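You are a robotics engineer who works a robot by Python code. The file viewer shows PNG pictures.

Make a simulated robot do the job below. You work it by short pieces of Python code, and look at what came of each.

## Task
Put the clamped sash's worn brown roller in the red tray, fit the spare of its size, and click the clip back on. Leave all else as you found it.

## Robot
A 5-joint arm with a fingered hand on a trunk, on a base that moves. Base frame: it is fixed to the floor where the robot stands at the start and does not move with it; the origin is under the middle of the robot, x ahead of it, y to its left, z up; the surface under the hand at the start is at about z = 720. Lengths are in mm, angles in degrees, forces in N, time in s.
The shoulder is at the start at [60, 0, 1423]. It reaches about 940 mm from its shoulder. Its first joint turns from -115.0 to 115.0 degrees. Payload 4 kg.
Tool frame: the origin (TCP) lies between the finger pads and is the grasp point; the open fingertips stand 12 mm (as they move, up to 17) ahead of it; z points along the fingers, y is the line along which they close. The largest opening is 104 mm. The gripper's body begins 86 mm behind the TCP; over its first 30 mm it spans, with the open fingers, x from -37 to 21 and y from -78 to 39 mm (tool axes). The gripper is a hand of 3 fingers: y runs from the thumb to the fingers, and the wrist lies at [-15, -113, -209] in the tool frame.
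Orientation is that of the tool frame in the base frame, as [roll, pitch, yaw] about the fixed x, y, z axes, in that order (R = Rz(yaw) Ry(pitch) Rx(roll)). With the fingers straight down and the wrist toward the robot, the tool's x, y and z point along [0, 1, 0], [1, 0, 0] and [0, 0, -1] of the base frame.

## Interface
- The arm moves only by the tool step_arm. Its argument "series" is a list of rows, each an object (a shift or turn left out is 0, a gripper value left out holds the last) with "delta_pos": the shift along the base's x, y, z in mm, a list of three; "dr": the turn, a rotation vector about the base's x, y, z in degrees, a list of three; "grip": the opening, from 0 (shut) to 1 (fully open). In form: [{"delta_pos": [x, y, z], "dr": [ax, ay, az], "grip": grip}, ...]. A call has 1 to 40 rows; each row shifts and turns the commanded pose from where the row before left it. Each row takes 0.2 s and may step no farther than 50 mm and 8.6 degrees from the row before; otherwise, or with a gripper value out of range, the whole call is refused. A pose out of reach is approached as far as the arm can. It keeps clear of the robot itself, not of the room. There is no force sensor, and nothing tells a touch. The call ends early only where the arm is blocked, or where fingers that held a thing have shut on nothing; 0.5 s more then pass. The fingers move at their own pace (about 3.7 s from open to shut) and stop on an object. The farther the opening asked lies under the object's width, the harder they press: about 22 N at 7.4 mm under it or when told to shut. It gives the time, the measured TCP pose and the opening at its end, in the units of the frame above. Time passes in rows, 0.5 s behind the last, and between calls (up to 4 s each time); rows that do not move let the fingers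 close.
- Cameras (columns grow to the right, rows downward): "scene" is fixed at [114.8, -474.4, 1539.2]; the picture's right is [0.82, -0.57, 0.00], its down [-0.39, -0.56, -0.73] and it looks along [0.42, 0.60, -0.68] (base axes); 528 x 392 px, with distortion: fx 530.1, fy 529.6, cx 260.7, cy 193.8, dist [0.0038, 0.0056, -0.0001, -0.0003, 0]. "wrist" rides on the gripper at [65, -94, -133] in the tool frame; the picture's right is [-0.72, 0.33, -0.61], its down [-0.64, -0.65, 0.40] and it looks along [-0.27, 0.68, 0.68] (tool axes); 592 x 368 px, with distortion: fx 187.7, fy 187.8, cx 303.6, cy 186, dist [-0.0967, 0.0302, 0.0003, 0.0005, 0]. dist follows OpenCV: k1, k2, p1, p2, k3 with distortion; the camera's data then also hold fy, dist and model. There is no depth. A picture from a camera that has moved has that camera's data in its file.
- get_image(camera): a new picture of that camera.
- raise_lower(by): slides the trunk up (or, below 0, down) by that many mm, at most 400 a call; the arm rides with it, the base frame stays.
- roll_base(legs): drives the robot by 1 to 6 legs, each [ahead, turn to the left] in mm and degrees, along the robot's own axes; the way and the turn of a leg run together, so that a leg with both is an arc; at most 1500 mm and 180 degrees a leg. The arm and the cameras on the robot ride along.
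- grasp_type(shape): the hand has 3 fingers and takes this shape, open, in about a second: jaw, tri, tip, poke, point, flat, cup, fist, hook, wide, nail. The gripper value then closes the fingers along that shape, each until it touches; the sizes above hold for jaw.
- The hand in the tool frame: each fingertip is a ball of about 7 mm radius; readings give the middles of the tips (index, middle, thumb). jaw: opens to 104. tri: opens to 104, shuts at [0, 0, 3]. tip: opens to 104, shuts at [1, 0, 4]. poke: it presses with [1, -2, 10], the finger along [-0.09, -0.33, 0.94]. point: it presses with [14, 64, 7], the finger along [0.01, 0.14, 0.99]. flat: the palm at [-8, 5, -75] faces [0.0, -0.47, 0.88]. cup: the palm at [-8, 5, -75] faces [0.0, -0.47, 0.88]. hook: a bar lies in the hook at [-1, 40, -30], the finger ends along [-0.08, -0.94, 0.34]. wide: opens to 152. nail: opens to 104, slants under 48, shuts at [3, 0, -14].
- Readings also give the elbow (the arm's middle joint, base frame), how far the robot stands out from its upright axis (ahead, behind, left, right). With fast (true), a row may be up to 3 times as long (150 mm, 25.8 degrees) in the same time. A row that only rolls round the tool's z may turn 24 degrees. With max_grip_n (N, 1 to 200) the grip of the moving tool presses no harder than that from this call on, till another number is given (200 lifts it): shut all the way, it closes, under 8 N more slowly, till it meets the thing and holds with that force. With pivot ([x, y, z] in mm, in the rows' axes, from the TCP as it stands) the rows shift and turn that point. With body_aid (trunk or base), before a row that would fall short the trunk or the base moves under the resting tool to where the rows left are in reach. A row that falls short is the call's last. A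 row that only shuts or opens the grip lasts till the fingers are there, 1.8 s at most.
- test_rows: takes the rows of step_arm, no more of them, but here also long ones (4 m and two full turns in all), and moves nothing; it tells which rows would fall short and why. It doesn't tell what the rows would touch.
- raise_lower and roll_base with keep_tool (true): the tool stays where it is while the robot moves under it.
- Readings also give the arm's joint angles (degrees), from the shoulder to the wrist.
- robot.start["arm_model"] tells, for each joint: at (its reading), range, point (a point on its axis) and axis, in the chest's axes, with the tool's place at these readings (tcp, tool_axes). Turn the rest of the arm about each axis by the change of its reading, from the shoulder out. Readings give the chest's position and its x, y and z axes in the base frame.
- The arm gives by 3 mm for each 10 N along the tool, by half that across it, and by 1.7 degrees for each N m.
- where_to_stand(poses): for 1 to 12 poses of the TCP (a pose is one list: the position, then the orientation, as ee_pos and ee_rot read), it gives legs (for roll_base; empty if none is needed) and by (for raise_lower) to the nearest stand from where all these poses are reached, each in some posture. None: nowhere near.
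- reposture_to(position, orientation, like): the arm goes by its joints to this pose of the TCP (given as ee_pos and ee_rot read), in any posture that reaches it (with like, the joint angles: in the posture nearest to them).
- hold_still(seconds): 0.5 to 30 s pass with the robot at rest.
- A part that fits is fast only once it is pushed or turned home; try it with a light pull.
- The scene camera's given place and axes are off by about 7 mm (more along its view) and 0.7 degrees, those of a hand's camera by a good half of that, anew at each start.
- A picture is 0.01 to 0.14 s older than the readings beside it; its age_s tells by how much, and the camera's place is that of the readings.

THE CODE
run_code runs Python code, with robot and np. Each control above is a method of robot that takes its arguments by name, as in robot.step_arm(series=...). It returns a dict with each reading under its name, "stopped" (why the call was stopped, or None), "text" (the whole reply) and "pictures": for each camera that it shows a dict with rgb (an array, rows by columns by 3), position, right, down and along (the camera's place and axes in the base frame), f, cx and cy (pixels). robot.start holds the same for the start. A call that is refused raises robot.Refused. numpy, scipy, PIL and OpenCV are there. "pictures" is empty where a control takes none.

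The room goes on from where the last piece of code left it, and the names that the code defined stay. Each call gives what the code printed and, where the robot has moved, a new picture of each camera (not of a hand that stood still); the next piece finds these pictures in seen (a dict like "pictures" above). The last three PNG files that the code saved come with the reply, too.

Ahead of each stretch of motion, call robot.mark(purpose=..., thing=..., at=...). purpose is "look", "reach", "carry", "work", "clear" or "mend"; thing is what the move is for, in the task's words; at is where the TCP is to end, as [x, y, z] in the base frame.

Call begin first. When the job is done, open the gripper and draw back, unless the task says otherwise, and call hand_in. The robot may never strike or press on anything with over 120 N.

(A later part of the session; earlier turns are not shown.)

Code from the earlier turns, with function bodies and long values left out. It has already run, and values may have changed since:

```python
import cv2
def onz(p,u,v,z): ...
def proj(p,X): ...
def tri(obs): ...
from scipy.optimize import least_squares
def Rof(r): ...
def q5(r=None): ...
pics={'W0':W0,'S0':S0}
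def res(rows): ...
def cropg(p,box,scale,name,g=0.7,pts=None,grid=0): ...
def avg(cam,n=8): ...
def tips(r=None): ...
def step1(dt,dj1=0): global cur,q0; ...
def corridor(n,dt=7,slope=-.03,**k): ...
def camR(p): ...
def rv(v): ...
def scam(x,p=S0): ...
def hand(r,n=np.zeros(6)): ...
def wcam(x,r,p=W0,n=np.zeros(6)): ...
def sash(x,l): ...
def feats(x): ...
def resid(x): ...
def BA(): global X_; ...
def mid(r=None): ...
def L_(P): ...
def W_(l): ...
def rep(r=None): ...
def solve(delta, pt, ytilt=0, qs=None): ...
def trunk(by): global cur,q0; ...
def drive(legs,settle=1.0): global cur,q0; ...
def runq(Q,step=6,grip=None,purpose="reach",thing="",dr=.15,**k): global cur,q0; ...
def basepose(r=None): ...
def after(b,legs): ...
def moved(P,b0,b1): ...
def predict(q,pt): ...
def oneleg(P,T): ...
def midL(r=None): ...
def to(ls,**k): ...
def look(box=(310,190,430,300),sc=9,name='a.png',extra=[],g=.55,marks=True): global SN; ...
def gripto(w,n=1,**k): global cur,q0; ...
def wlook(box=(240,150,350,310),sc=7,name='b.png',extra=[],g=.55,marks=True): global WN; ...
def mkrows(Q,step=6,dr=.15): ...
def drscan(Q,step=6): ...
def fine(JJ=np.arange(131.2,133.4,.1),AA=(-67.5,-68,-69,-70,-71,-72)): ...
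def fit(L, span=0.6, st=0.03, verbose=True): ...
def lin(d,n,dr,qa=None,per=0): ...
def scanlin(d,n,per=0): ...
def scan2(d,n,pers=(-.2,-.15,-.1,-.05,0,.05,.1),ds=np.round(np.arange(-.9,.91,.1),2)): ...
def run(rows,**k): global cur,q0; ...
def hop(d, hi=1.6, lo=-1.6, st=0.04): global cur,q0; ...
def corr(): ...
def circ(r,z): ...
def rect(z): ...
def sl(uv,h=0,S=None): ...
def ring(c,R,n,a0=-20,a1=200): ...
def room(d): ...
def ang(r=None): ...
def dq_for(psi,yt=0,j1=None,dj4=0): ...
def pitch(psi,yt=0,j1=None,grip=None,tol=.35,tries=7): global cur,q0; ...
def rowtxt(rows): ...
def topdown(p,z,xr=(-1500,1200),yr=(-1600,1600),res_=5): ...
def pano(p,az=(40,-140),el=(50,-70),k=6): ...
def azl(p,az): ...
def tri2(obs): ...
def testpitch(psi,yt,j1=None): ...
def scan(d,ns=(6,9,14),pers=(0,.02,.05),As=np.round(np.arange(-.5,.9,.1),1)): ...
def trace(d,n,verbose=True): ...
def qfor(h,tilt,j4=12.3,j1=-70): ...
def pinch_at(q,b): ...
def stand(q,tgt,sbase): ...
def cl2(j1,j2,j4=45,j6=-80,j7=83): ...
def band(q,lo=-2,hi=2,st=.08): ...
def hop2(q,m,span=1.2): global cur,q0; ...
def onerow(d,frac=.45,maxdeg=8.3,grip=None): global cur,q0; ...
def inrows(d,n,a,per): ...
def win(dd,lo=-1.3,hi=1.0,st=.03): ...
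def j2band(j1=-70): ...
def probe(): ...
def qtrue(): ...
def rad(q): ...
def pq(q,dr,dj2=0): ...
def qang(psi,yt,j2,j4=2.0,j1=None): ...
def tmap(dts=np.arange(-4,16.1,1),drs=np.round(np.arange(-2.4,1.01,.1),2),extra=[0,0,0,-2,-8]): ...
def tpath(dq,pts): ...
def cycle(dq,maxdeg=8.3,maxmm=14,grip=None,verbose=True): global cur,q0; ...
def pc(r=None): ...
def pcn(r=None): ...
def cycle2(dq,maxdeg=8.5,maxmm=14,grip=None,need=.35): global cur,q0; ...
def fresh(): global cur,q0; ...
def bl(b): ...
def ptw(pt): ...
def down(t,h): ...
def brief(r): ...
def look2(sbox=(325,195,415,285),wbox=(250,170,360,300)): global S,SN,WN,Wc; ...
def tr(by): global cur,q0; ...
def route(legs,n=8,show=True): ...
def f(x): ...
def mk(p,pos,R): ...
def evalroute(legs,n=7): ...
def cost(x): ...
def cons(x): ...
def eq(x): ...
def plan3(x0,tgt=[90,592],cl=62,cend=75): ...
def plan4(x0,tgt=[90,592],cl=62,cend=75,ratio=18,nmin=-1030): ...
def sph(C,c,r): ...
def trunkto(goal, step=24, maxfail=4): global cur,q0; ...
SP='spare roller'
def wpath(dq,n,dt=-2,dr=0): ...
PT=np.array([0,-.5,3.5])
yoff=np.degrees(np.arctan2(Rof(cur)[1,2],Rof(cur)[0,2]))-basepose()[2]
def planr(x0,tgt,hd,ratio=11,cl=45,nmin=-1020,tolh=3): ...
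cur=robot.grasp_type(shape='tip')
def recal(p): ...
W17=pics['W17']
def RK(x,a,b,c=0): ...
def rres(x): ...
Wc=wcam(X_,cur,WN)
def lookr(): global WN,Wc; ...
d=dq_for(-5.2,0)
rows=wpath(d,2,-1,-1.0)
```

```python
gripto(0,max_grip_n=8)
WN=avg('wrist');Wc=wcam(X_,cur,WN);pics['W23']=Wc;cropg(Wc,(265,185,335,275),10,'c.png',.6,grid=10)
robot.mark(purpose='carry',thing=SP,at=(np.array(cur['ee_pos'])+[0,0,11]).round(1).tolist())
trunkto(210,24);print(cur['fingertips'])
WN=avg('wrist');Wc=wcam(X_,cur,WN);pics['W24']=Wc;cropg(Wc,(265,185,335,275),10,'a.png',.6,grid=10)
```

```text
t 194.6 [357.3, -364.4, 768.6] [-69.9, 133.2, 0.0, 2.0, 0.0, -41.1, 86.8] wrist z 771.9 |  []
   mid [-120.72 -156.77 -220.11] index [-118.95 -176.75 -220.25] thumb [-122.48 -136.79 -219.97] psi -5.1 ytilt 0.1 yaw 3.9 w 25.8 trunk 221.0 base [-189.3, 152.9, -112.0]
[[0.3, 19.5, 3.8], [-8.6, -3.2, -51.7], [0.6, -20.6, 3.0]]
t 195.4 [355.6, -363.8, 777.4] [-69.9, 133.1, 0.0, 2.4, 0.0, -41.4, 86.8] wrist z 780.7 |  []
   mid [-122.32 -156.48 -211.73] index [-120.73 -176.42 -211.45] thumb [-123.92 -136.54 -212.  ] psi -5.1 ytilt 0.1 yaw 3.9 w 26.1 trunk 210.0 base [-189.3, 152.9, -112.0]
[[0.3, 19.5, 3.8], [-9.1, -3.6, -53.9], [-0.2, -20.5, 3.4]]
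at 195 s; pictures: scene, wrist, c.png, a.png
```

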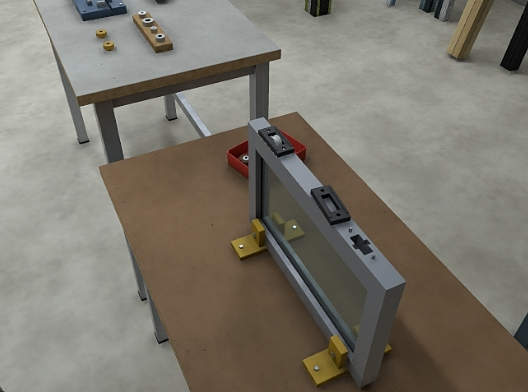

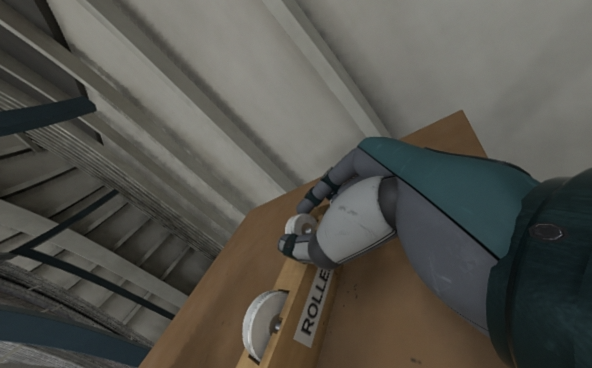

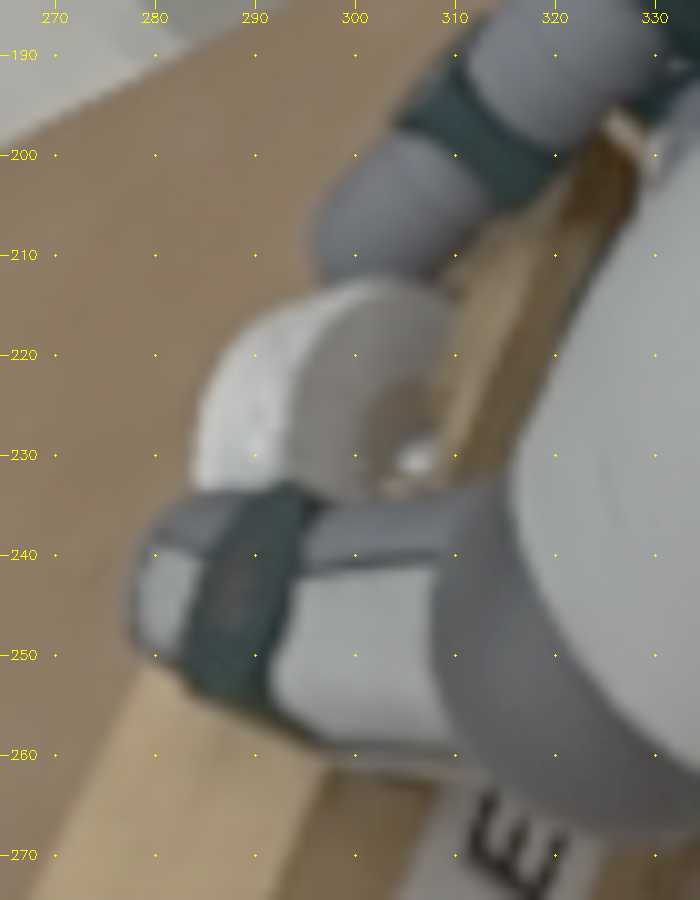

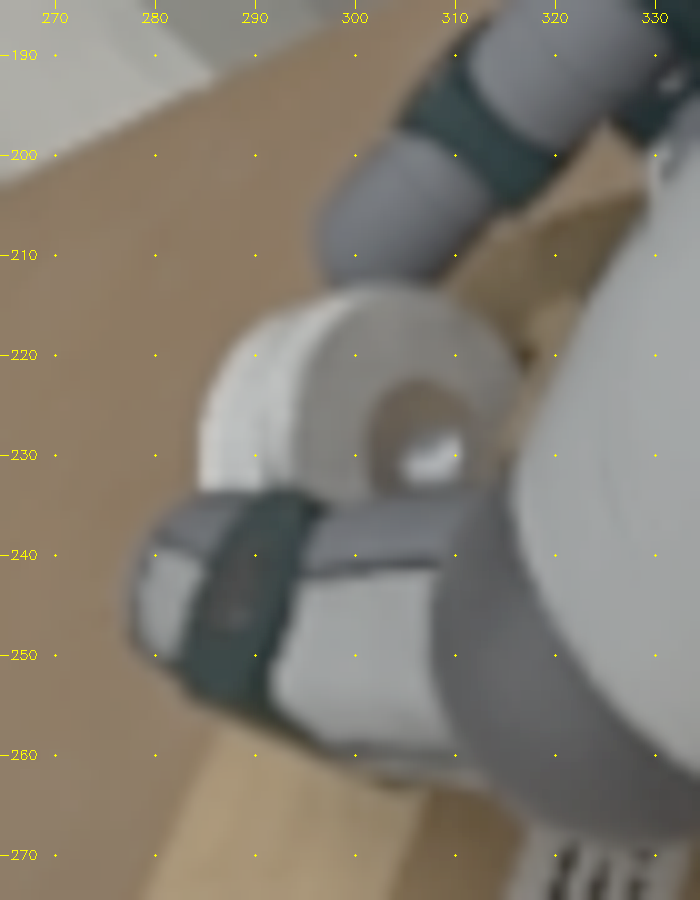

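```python
cur=robot.hold_still(seconds=2);q0=q5();print(cur['fingertips'])
WN=avg('wrist');Wc=wcam(X_,cur,WN);pics['W25']=Wc;cropg(Wc,(265,185,335,275),10,'a.png',.6,grid=10)
def shift(A,B,box=(286,216,311,233)):
    g=lambda p:cv2.GaussianBlur(cv2.cvtColor(p['rgb'],cv2.COLOR_RGB2GRAY).astype('f4'),(0,0),.7)
    a,b=g(A),g(B);T=a[box[1]:box[3],box[0]:box[2]];M=np.array([[1,0,box[0]],[0,1,box[1]]],'f4')
    try: c,M=cv2.findTransformECC(T,b,M,cv2.MOTION_TRANSLATION,(3,100,1e-6),None,1);return (M[:,2]-box[:2]).round(2),round(c,3)
    except Exception as e: return 'fail'
print(shift(pics['W24'],pics['W25']))
```

```text
[[0.3, 19.5, 3.8], [-9.1, -3.6, -53.9], [-0.2, -20.5, 3.4]]
(array([ 0.08, -0.06]), 0.995)
at 197 s; pictures: scene, wrist, a.png
```

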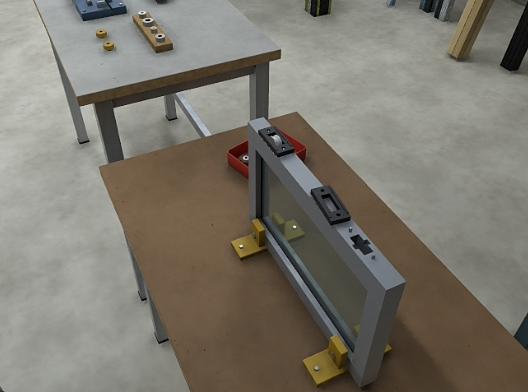

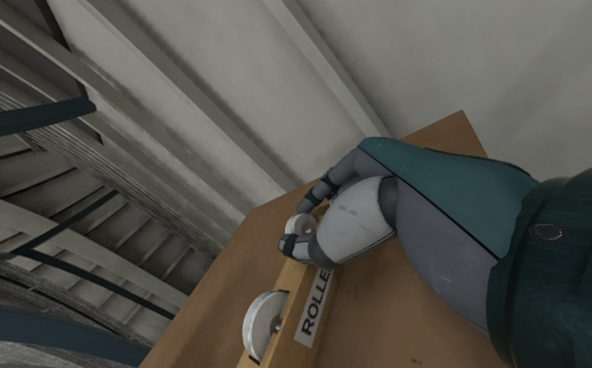

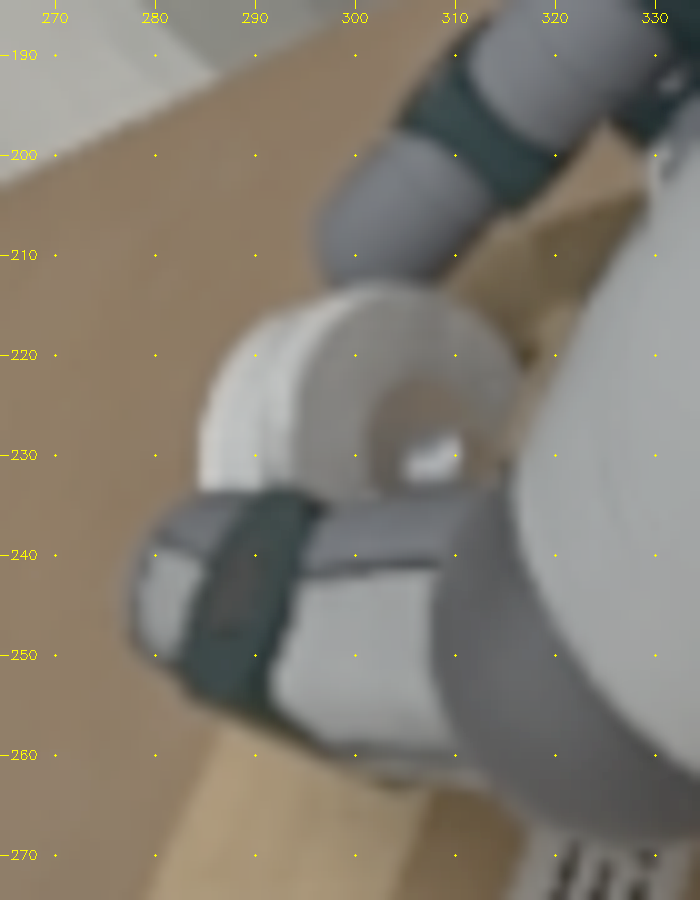

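```python
robot.mark(purpose='carry',thing=SP,at=W_(np.array([-4,79.5,34.])).round(1).tolist())
trunkto(1,70)
def held():
    global WN,Wc
    WN=avg('wrist');Wc=wcam(X_,cur,WN);cropg(Wc,(265,185,335,275),10,'c.png',.6,grid=10);print('held shift',shift(pics['W24'],WN),cur['fingertips'],cur['gripper_width'])
held()
```

```text
t 198.8 [356.6, -364.2, 847.9] [-69.9, 133.3, 0.0, 2.0, 0.0, -41.2, 86.8] wrist z 851.2 |  []
t 200.2 [356.1, -365.9, 917.3] [-69.8, 133.1, 0.0, 2.5, 0.0, -41.7, 86.8] wrist z 920.2 |  []
t 201.6 [357.2, -364.5, 986.1] [-69.8, 133.0, 0.0, 2.5, 0.0, -41.6, 86.8] wrist z 989.3 |  []
   mid [-120.73 -156.83   -2.92] index [-119.23 -176.67   -2.53] thumb [-122.23 -136.99   -3.31] psi -5.1 ytilt 0.1 yaw 3.9 w 26.1 trunk 1.0 base [-189.3, 152.9, -112.0]
held shift (array([-0.16,  0.08]), 0.952) [[0.5, 19.3, 3.6], [-9.1, -3.6, -53.9], [-0.2, -20.5, 3.4]] 26.1
at 202 s; pictures: scene, wrist, c.png
```

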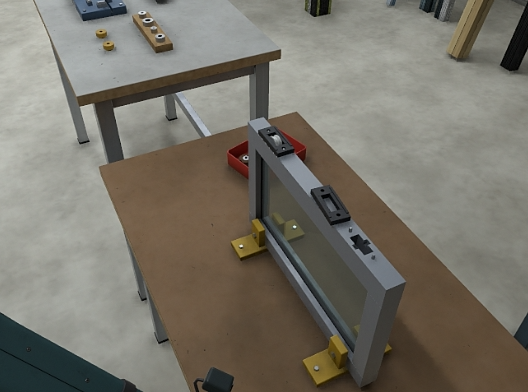

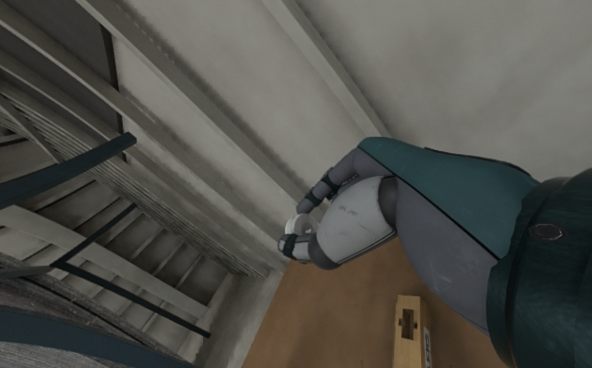

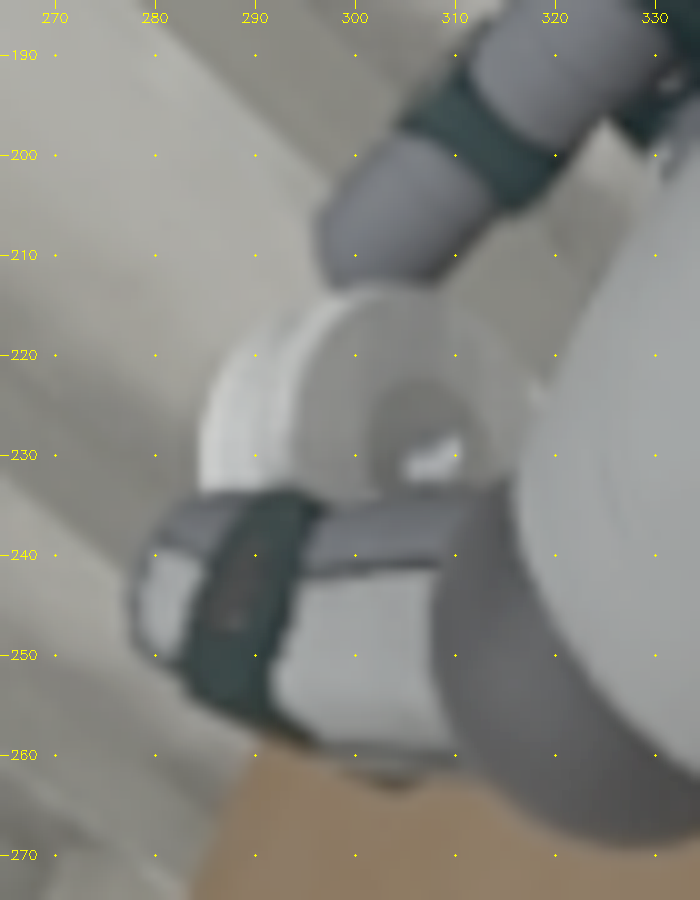

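```python
d=dq_for(4.1,0);print(d,win([0,0,0,2,8],-2,1.5,.1))
rows=wpath(d,4,-1,-.2);print(res(rows));run(rows);held()
b0=basepose();Pw=ptw(PT)
def f(x):
    b=after(b0,[[x[0],x[0]/20],[x[1],x[2]]]);return np.r_[L_(moved(Pw,b0,b))[:2]-[-3.3,79.5],bl(b)[2]+yoff-1.5]
x=least_squares(f,[-300,50,12]).x;LS=[[x[0],x[0]/20],[x[1],x[2]]];print(LS);route(LS,6);
```

```text
[ 0.    0.    0.   -7.26  5.66] [(-2.0, 0.9)]
OK
t 202.4 [355.6, -363.7, 993.9] [-69.9, 133.1, 0.0, 2.4, 0.0, -43.0, 87.8] wrist z 990.1 | stopped in row 3: the arm was blocked (arm near the robot's body) []
   mid [-122.43 -156.29    4.99] index [-120.98 -176.14    5.45] thumb [-123.89 -136.45    4.54] psi -3.3 ytilt 0.3 yaw 3.8 w 26.1 trunk 1.0 base [-189.3, 152.9, -112.0]
held shift (array([-0.27,  0.07]), 0.956) [[0.5, 19.3, 3.6], [-9.1, -3.6, -53.9], [-0.2, -20.5, 3.4]] 26.1
[[np.float64(-641.332164590465), np.float64(-32.066608229523254)], [np.float64(341.77200827784065), np.float64(29.689339761322106)]]
[-715.  372. -108.] roller [-136. -110.    5.] thumb 139 rib 934 legs 578 793
[-676.  472. -114.] roller [-145.  -62.    5.] thumb 124 rib 1026 legs 495 856
[-629.  568. -119.] roller [-149.  -13.    5.] thumb 121 rib 1116 legs 415 919
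[-573.  659. -124.] roller [-149.   36.    5.] thumb 118 rib 1204 legs 342 983
[-508.  744. -130.] roller [-145.   84.    5.] thumb 112 rib 1289 legs 281 1046
[-436.  823. -135.] roller [-136.  132.    5.] thumb 100 rib 1372 legs 243 1108

[-475.  781. -130.] roller [-116.  119.    5.] thumb 82 rib 1327 legs 259 1075
[-509.  736. -125.] roller [-95. 107.   5.] thumb 64 rib 1281 legs 281 1039
[-540.  688. -120.] roller [-73.  97.   5.] thumb 44 rib 1233 legs 308 1001
[-567.  638. -115.] roller [-50.  89.   5.] roller 22 rib 1183 legs 339 961
[-589.  585. -110.] roller [-27.  83.   5.] roller -1 rib 1131 legs 372 920
[-606.  531. -105.] roller [-3. 80.  5.] roller -12 rib 1078 legs 407 877
at 202 s; pictures: scene, wrist, c.png
```

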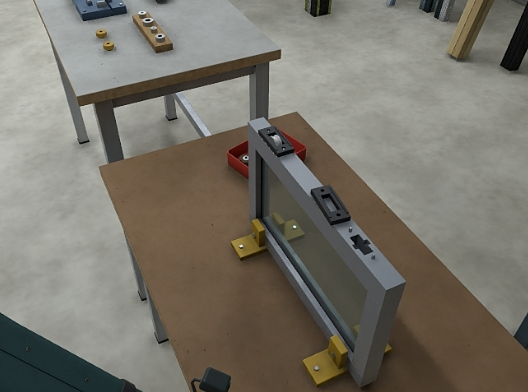

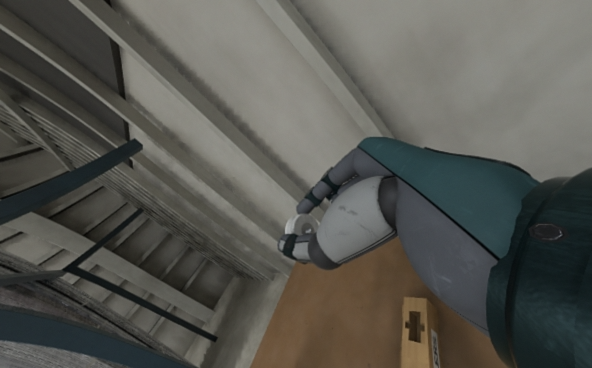

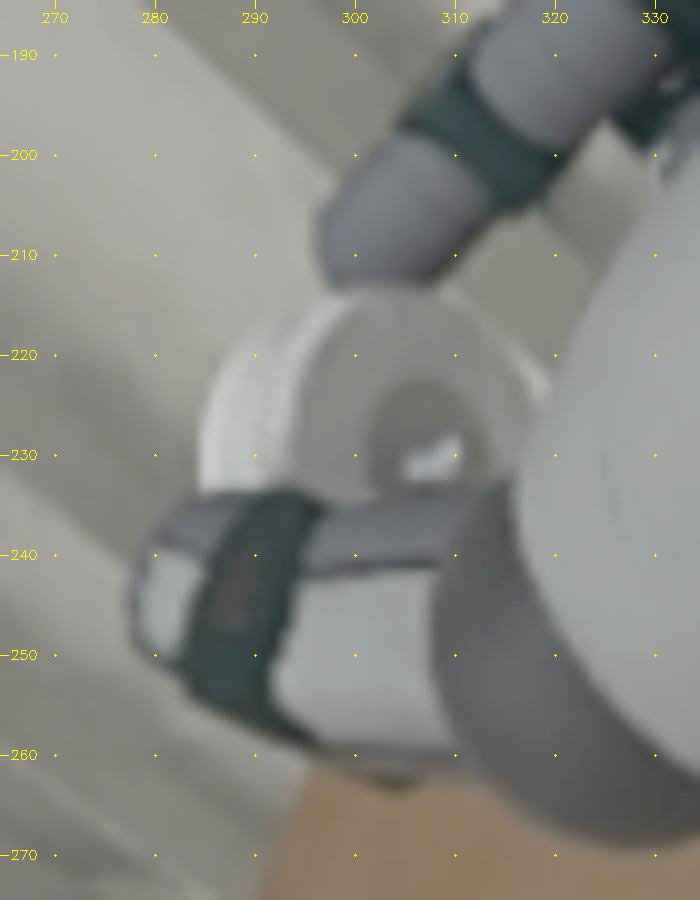

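```python
d=dq_for(4.0,0);print(d,win([0,0,0,2,8],-2,1.5,.1))
tmap(dts=np.arange(-8,8.1,2),drs=np.round(np.arange(-1.5,2.01,.1),2),extra=[0,0,0,-2,8])
rows=wpath(d,3,-2,-.7);print(res(rows))
if res(rows)=='OK': run(rows)
held()
```

```text
[ 0.    0.    0.   -5.62  4.64] [(-2.0, 1.4)]
                      |                    
 -8.0  ........................############
 -6.0  ..................#.################
 -4.0  ##################################..
 -2.0  #################################...
  0.0  ##############################......
  2.0  #############################.......
  4.0  ###########################.........
  6.0  #########################...........
  8.0  #######################.............
OK
t 203.6 [352.8, -364.1, 1018.1] [-69.8, 133.9, 0.0, 1.2, 0.0, -48.2, 92.4] wrist z 989.0 |  []
   mid [-125.16 -157.11   29.63] index [-123.71 -176.96   29.96] thumb [-126.6  -137.26   29.31] psi 3.9 ytilt -0.1 yaw 3.9 w 26.1 trunk 1.0 base [-189.3, 152.9, -112.0]
held shift (array([-0.48,  0.13]), 0.949) [[0.5, 19.3, 3.6], [-9.1, -3.6, -53.9], [-0.2, -20.5, 3.4]] 26.1
at 204 s; pictures: scene, wrist, c.png
```

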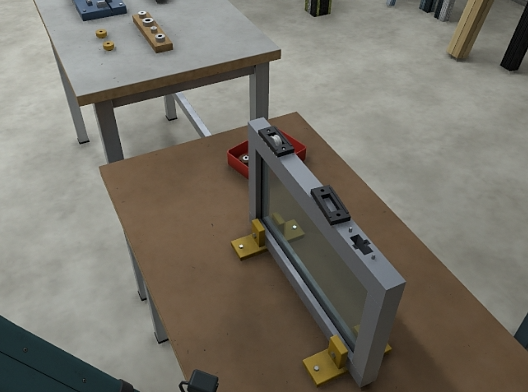

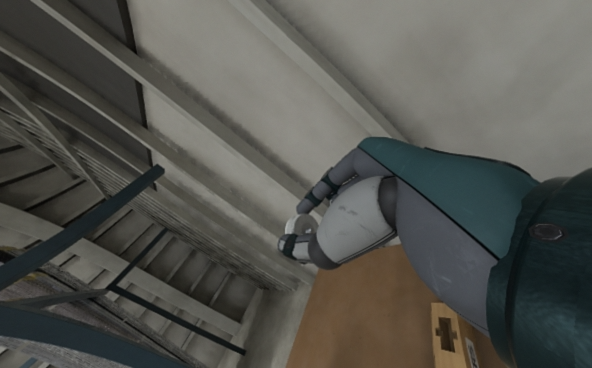

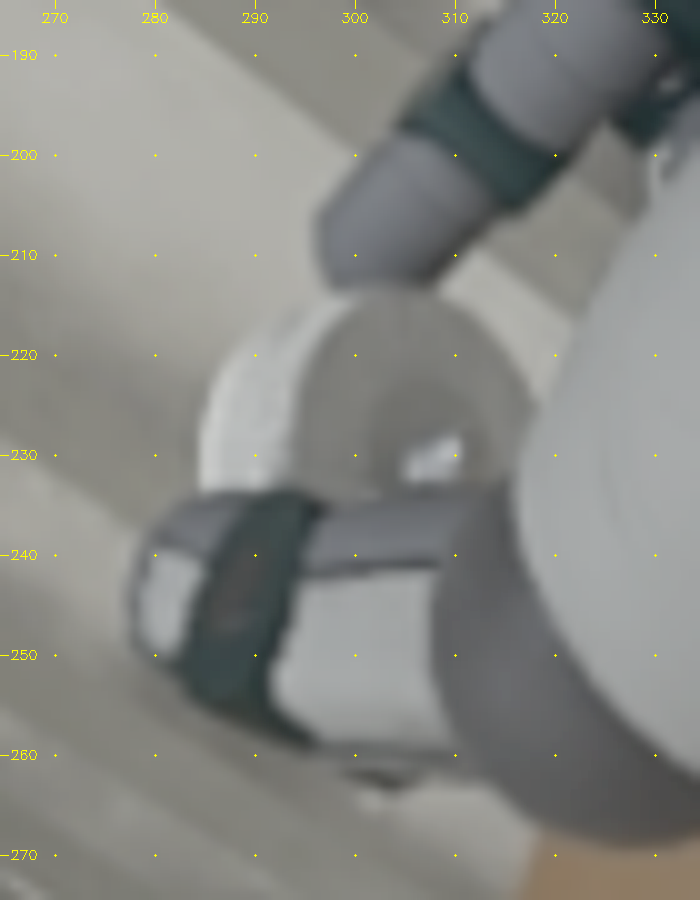

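```python
b0=basepose();Pw=ptw(PT);yoff=np.degrees(np.arctan2(Rof(cur)[1,2],Rof(cur)[0,2]))-b0[2]
def mkl(x): return [[x[0],-x[0]/20],[x[1],x[1]/20],[4*x[2],x[2]]]
def f(x):
    b=after(b0,mkl(x));return np.r_[L_(moved(Pw,b0,b))[:2]-[-3.3,79.5],bl(b)[2]+yoff-1.5]
x=least_squares(f,[80,-380,20]).x;LS=mkl(x);print(np.round(LS,1));route(LS,5);
```

```text
[[  47.7   -2.4]
 [-432.7  -21.6]
 [  86.3   21.6]]
[-746.  260. -104.] roller [-131. -172.   29.] thumb 180 rib 831 legs 670 726
[-748.  251. -104.] roller [-137. -186.   29.] thumb 194 rib 823 legs 678 721
[-751.  242. -104.] roller [-143. -200.   29.] thumb 209 rib 815 legs 685 716
[-753.  233. -105.] roller [-149. -215.   29.] thumb 224 rib 807 legs 693 711
[-755.  223. -105.] roller [-155. -229.   29.] thumb 239 rib 798 legs 701 706

[-729.  306. -110.] roller [-165. -190.   29.] thumb 214 rib 872 legs 628 749
[-697.  386. -114.] roller [-172. -151.   29.] thumb 190 rib 944 legs 555 794
[-659.  464. -118.] roller [-175. -112.   29.] thumb 170 rib 1016 legs 483 840
[-615.  538. -123.] roller [-176.  -72.   29.] thumb 153 rib 1086 legs 412 887
[-565.  609. -127.] roller [-174.  -32.   29.] thumb 142 rib 1154 legs 343 934

[-575.  595. -123.] roller [-137.  -15.   29.] thumb 106 rib 1141 legs 356 924
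[-584.  580. -118.] roller [-101.    5.   29.] thumb 72 rib 1126 legs 369 913
[-591.  565. -114.] roller [-66.  27.  29.] roller 38 rib 1111 legs 381 902
[-598.  549. -110.] roller [-34.  52.  29.] roller 6 rib 1095 legs 392 890
[-603.  532. -105.] roller [-3. 80. 29.] roller -12 rib 1079 legs 403 877
at 204 s; pictures: none, as the robot has not moved
```

```python
drive(LS[:2],settle=0);print(bl(basepose()))
if not cur['stopped']:
    lg=oneleg(ptw(PT),W_(np.array([-3.3,79.5,30])));print(lg)
    drive([np.array(lg)*.8],settle=.6)
held()
SN=avg('scene',12);S=scam(X_,SN);cropg(S,(300,205,400,305),10,'a.png',.6,grid=10,pts=[[t] for t in tips()[::2]])
cropg(Wc,(240,185,350,310),8,'b.png',.6,grid=10)
```

```text
t 206.9 [320.5, -234.8, 1017.5] [-69.8, 133.9, 0.0, 1.2, 0.0, -48.1, 92.4] wrist z 988.5 |  []
   mid [-176.9   -35.77   29.03] index [-183.59  -54.51   29.34] thumb [-170.21  -17.03   28.73] psi 3.9 ytilt -0.1 yaw -19.9 w 26.1 trunk 1.0 base [34.7, 458.9, -135.8]
[-569.39  606.39 -126.89]
[86.61 21.9 ]
t 208.6 [474.0, -170.8, 1017.5] [-69.8, 133.9, 0.0, 1.2, 0.0, -48.2, 92.4] wrist z 988.2 |  []
   mid [-35.24  52.18  29.23] index [-36.09  32.3   29.59] thumb [-34.4   72.07  28.88] psi 3.9 ytilt -0.0 yaw -2.7 w 26.1 trunk 1.0 base [-7.7, 404.3, -118.1]
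held shift (array([-0.08, -0.05]), 0.988) [[0.5, 19.3, 3.6], [-9.1, -3.6, -53.9], [-0.2, -20.5, 3.4]] 26.1
at 209 s; pictures: scene, wrist, c.png, a.png, b.png
```

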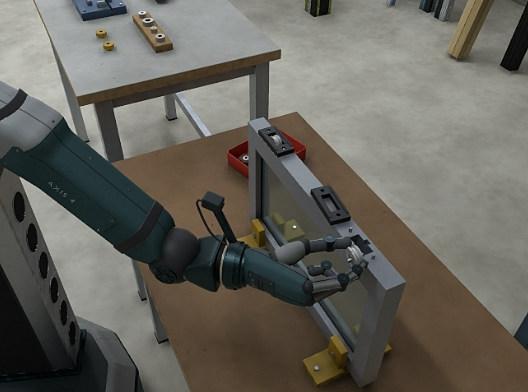

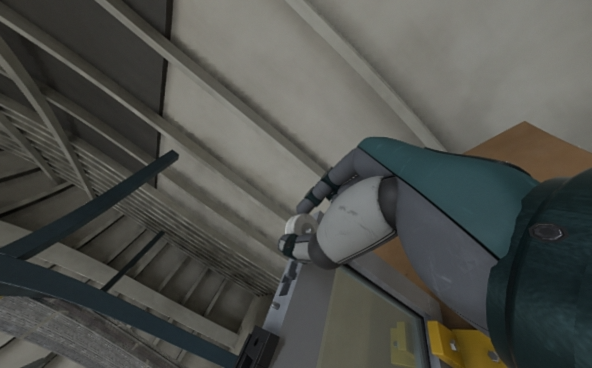

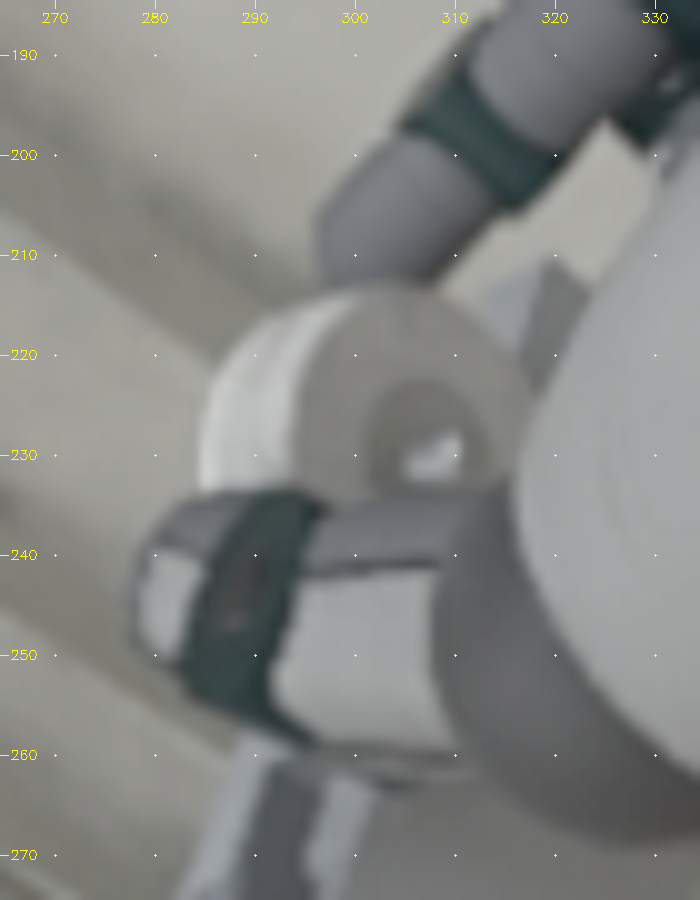

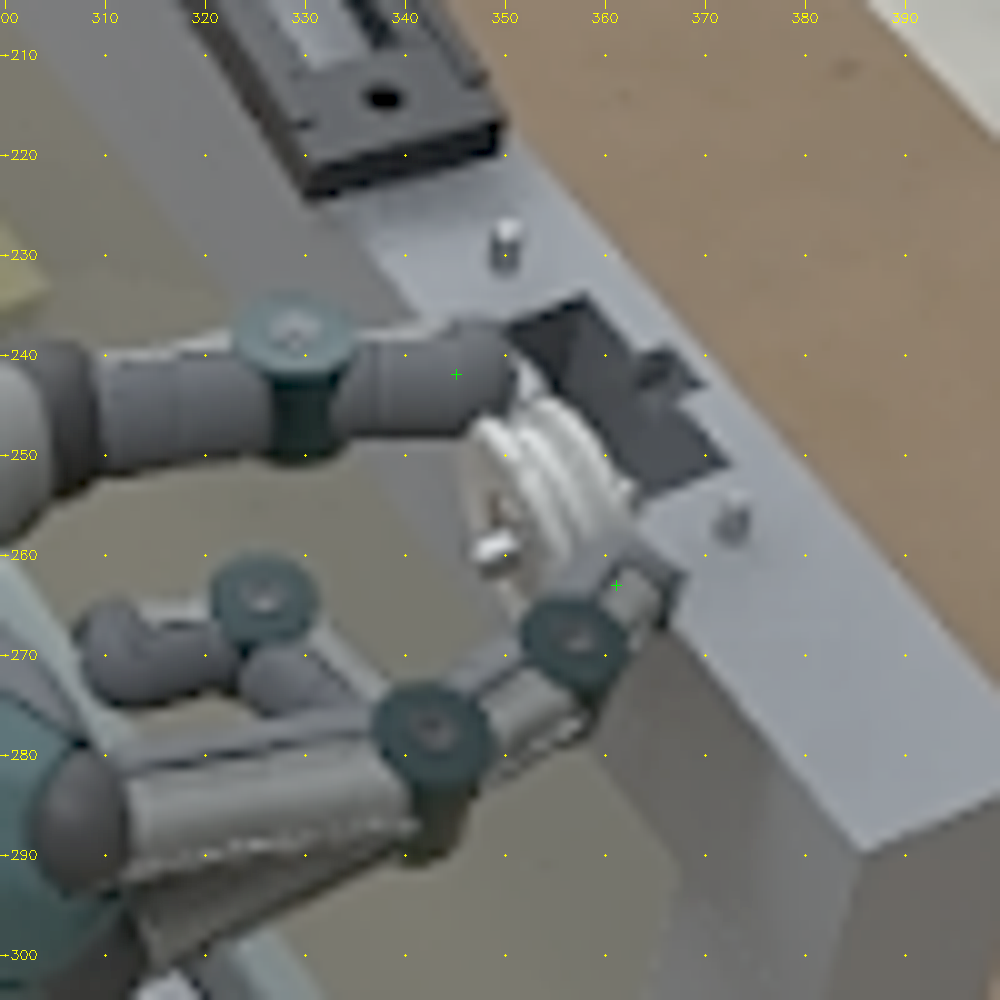

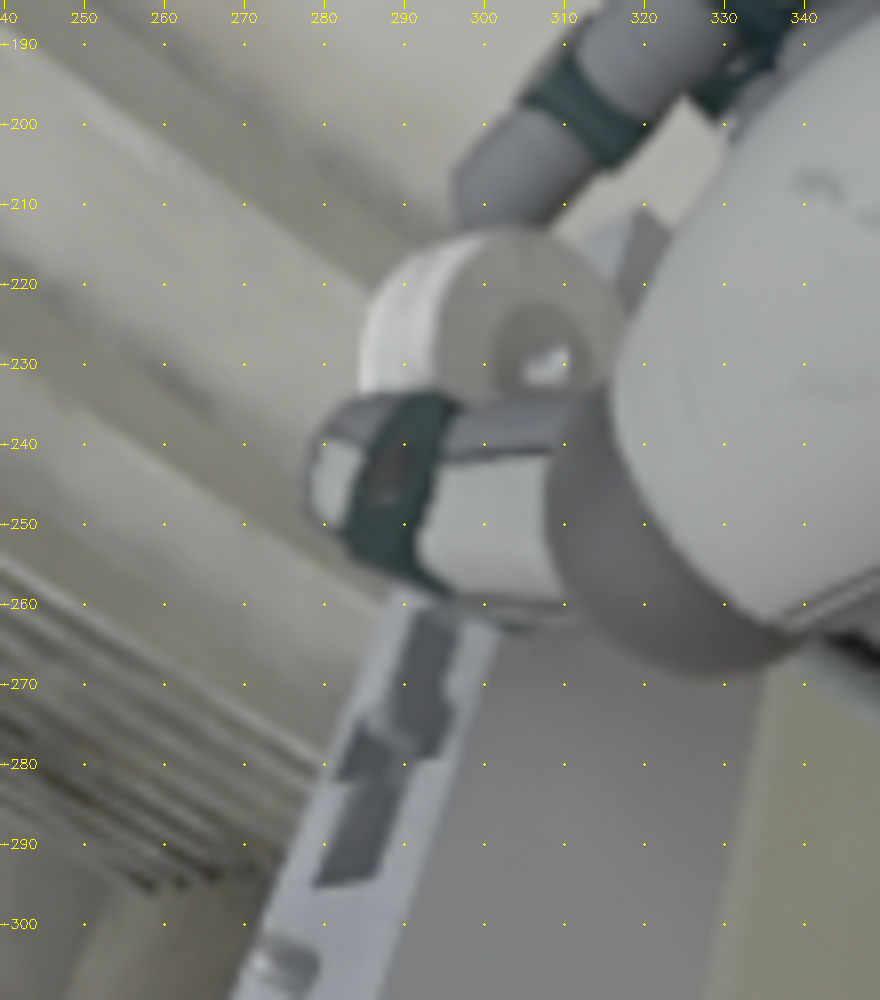

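```python
WN=avg('wrist',20);Wc=wcam(X_,cur,WN);SN=avg('scene',20);S=scam(X_,SN)
def axis(y,t): y,t=np.radians([y,t]);return np.array([np.cos(y)*np.cos(t),np.sin(y)*np.cos(t),np.sin(t)])
def circle(z,off,R,n=120):
    a=axis(*z[3:5]);e1=np.cross([0,0,1.],a);e1/=np.linalg.norm(e1);e2=np.cross(a,e1);t=np.linspace(0,2*np.pi,n)[:,None]
    return np.array([W_(p) for p in z[:3]+a*off+R*(np.cos(t)*e1+np.sin(t)*e2)])
def cd(C,pts,uv):
    U=proj(C,pts);d=np.linalg.norm(U-uv,axis=1);i=d.argmin();c=U.mean(0);t=U[(i+1)%(len(U)-1)]-U[(i-1)%(len(U)-1)];nrm=np.array([t[1],-t[0]]);nrm/=np.linalg.norm(nrm);return (np.array(uv)-U[i])@nrm
z0=np.r_[L_(ptw([-10,-.5,3.5])),-3,8]
def rollerpic(z,sb=(335,235,375,275),wb=(278,203,326,245)):
    cs=[circle(z,-5.5,16),circle(z,5.5,16),circle(z,-5.7,6.8),circle(z,-11,3),circle(z,11,3)]
    cropg(S,sb,22,'a.png',.8,grid=5,pts=cs);cropg(Wc,wb,20,'b.png',.7,grid=5,pts=cs)
def fr(z):
    r=[cd(Wc,circle(z,-z[5],16),uv) for uv in [(293.5,230),(295.3,220.5),(304,212.8),(312,216),(317,224)]]
    r+=[cd(Wc,circle(z,z[5],16),uv) for uv in [(284.4,231),(287,220.5),(291.5,215.7)]]
    r+=[cd(S,circle(z,z[5],16),uv) for uv in [(355,244),(358.3,247.3),(360.7,251.8)]]
    r+=[cd(S,circle(z,-z[5],16),uv) for uv in [(345.3,250.5),(346.3,257),(350.5,265.5)]]
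    r+=list(proj(Wc,circle(z,-z[5],.01))[0]-[306.9,229.6])
    return np.r_[r,(z[3:5]-z0[3:5])*.05,(z[5]-5.5)*.5]
o=least_squares(fr,np.r_[z0,5.5]);Z=o.x;print(Z.round(2),o.fun.round(2),'PT',L_(ptw(PT)));rollerpic(Z)
print('slot seen by wrist',np.round([L_(onz(Wc,*uv,X_[14])) for uv in [(278.6,295.4),(286.3,294.6)]],1))
cropg(S,(335,235,375,275),22,'c.png',1.3,grid=5)
```

```text
[-31.39  50.67  18.15  -4.93  11.23   6.35] [ 0.13 -0.47 -0.25 -0.11 -0.22 -0.16 -0.17  0.34  0.48  0.24 -0.17 -0.37
  0.33  0.27  0.05  0.4  -0.1   0.16  0.43] PT [-35.24  52.08  29.08]
slot seen by wrist [[ 5.1 98.4  0. ]
 [-8.7 98.8  0. ]]
at 209 s; pictures: a.png, b.png, c.png
```

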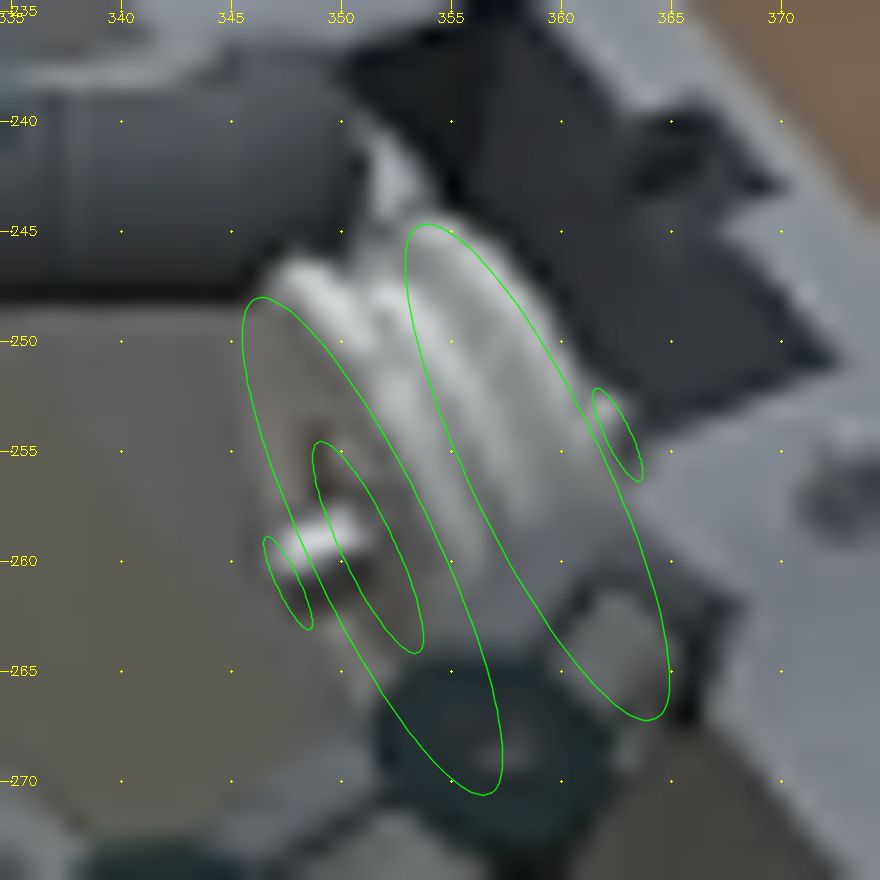

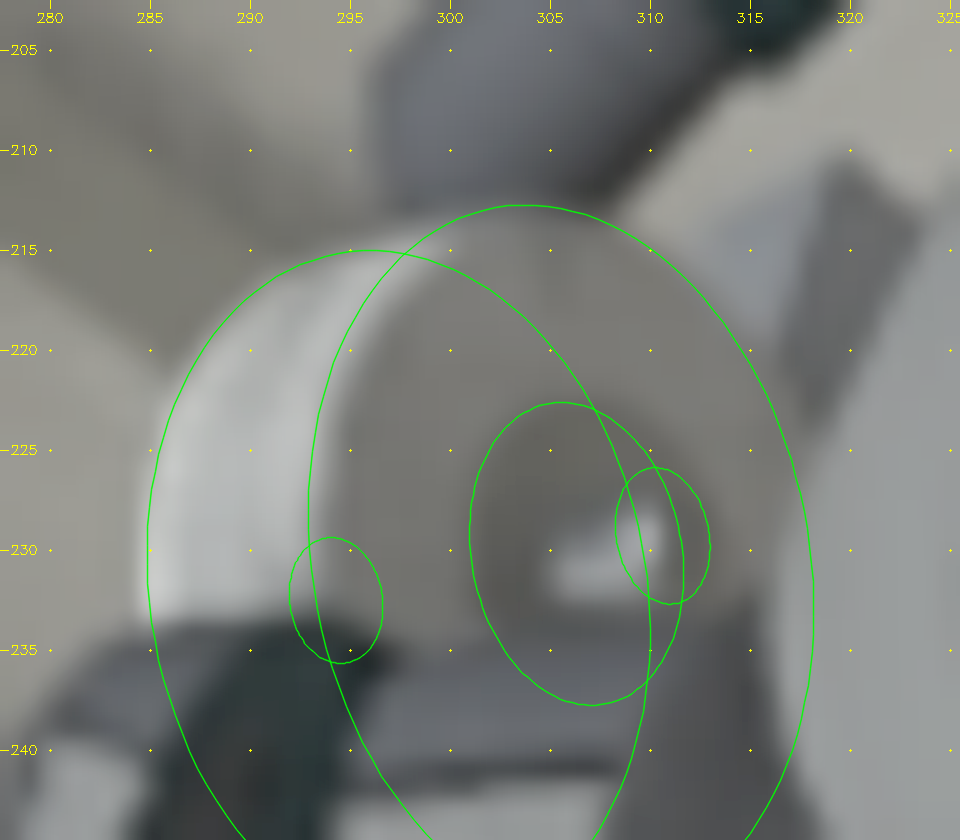

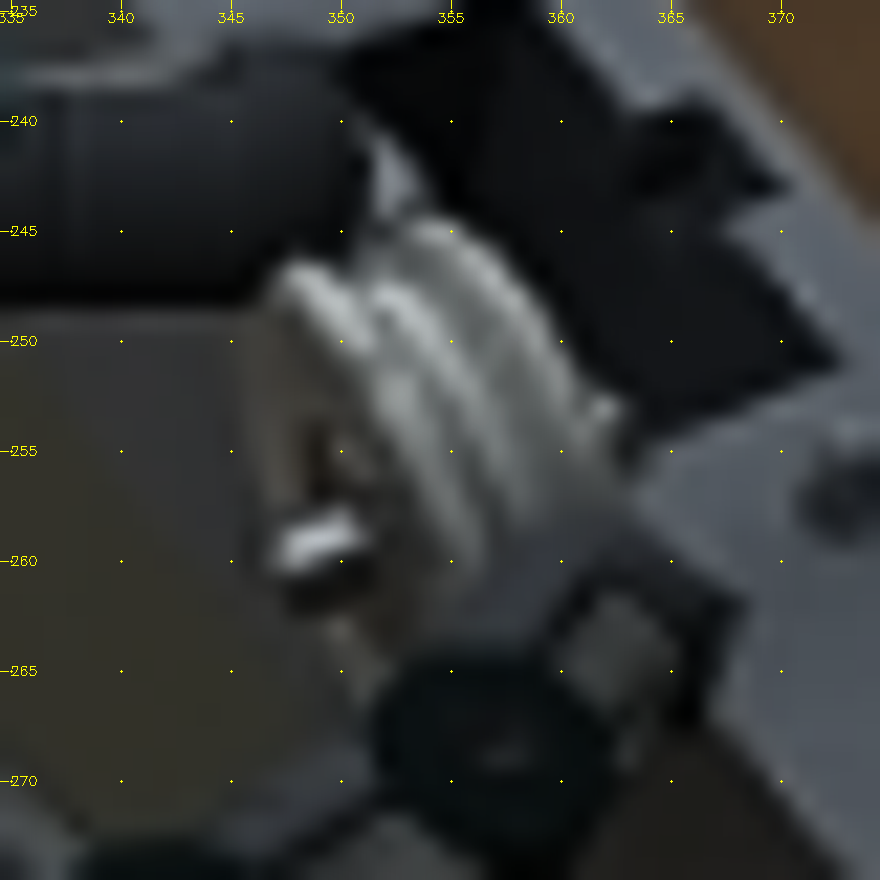

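```python
SREF=SN;ZREF=Z.copy()
lg=oneleg(W_(Z[:3]),W_(np.array([-2.3,79.5,18])));print(lg)
b0=basepose();drive([lg],settle=1.0);b1=basepose()
Zp=np.r_[L_(moved(W_(Z[:3]),b0,b1)),Z[3]+b1[2]-b0[2],Z[4:]];print(Zp.round(2))
WN=avg('wrist',20);Wc=wcam(X_,cur,WN);SN=avg('scene',20);S=scam(X_,SN);print(shift(pics['W24'],WN))
rollerpic(Zp,(342,215,382,258));cropg(S,(342,215,382,258),22,'c.png',1.2,grid=5)
```

```text
[12.37  3.96]
t 211.2 [493.1, -158.8, 1017.2] [-69.8, 133.9, 0.0, 1.2, 0.0, -48.2, 92.4] wrist z 988.1 | stopped in leg 1: the robot was blocked (arm near the robot's body) []
   mid [-18.04  67.14  28.83] index [-18.12  47.24  29.18] thumb [-17.95  87.04  28.48] psi 3.9 ytilt -0.0 yaw -0.5 w 26.2 trunk 1.0 base [-7.7, 400.7, -116.2]
[-12.11  69.59  18.15  -2.71  11.23   6.35]
(array([-0.16, -0.25]), 0.96)
at 212 s; pictures: scene, wrist, a.png, b.png, c.png
```

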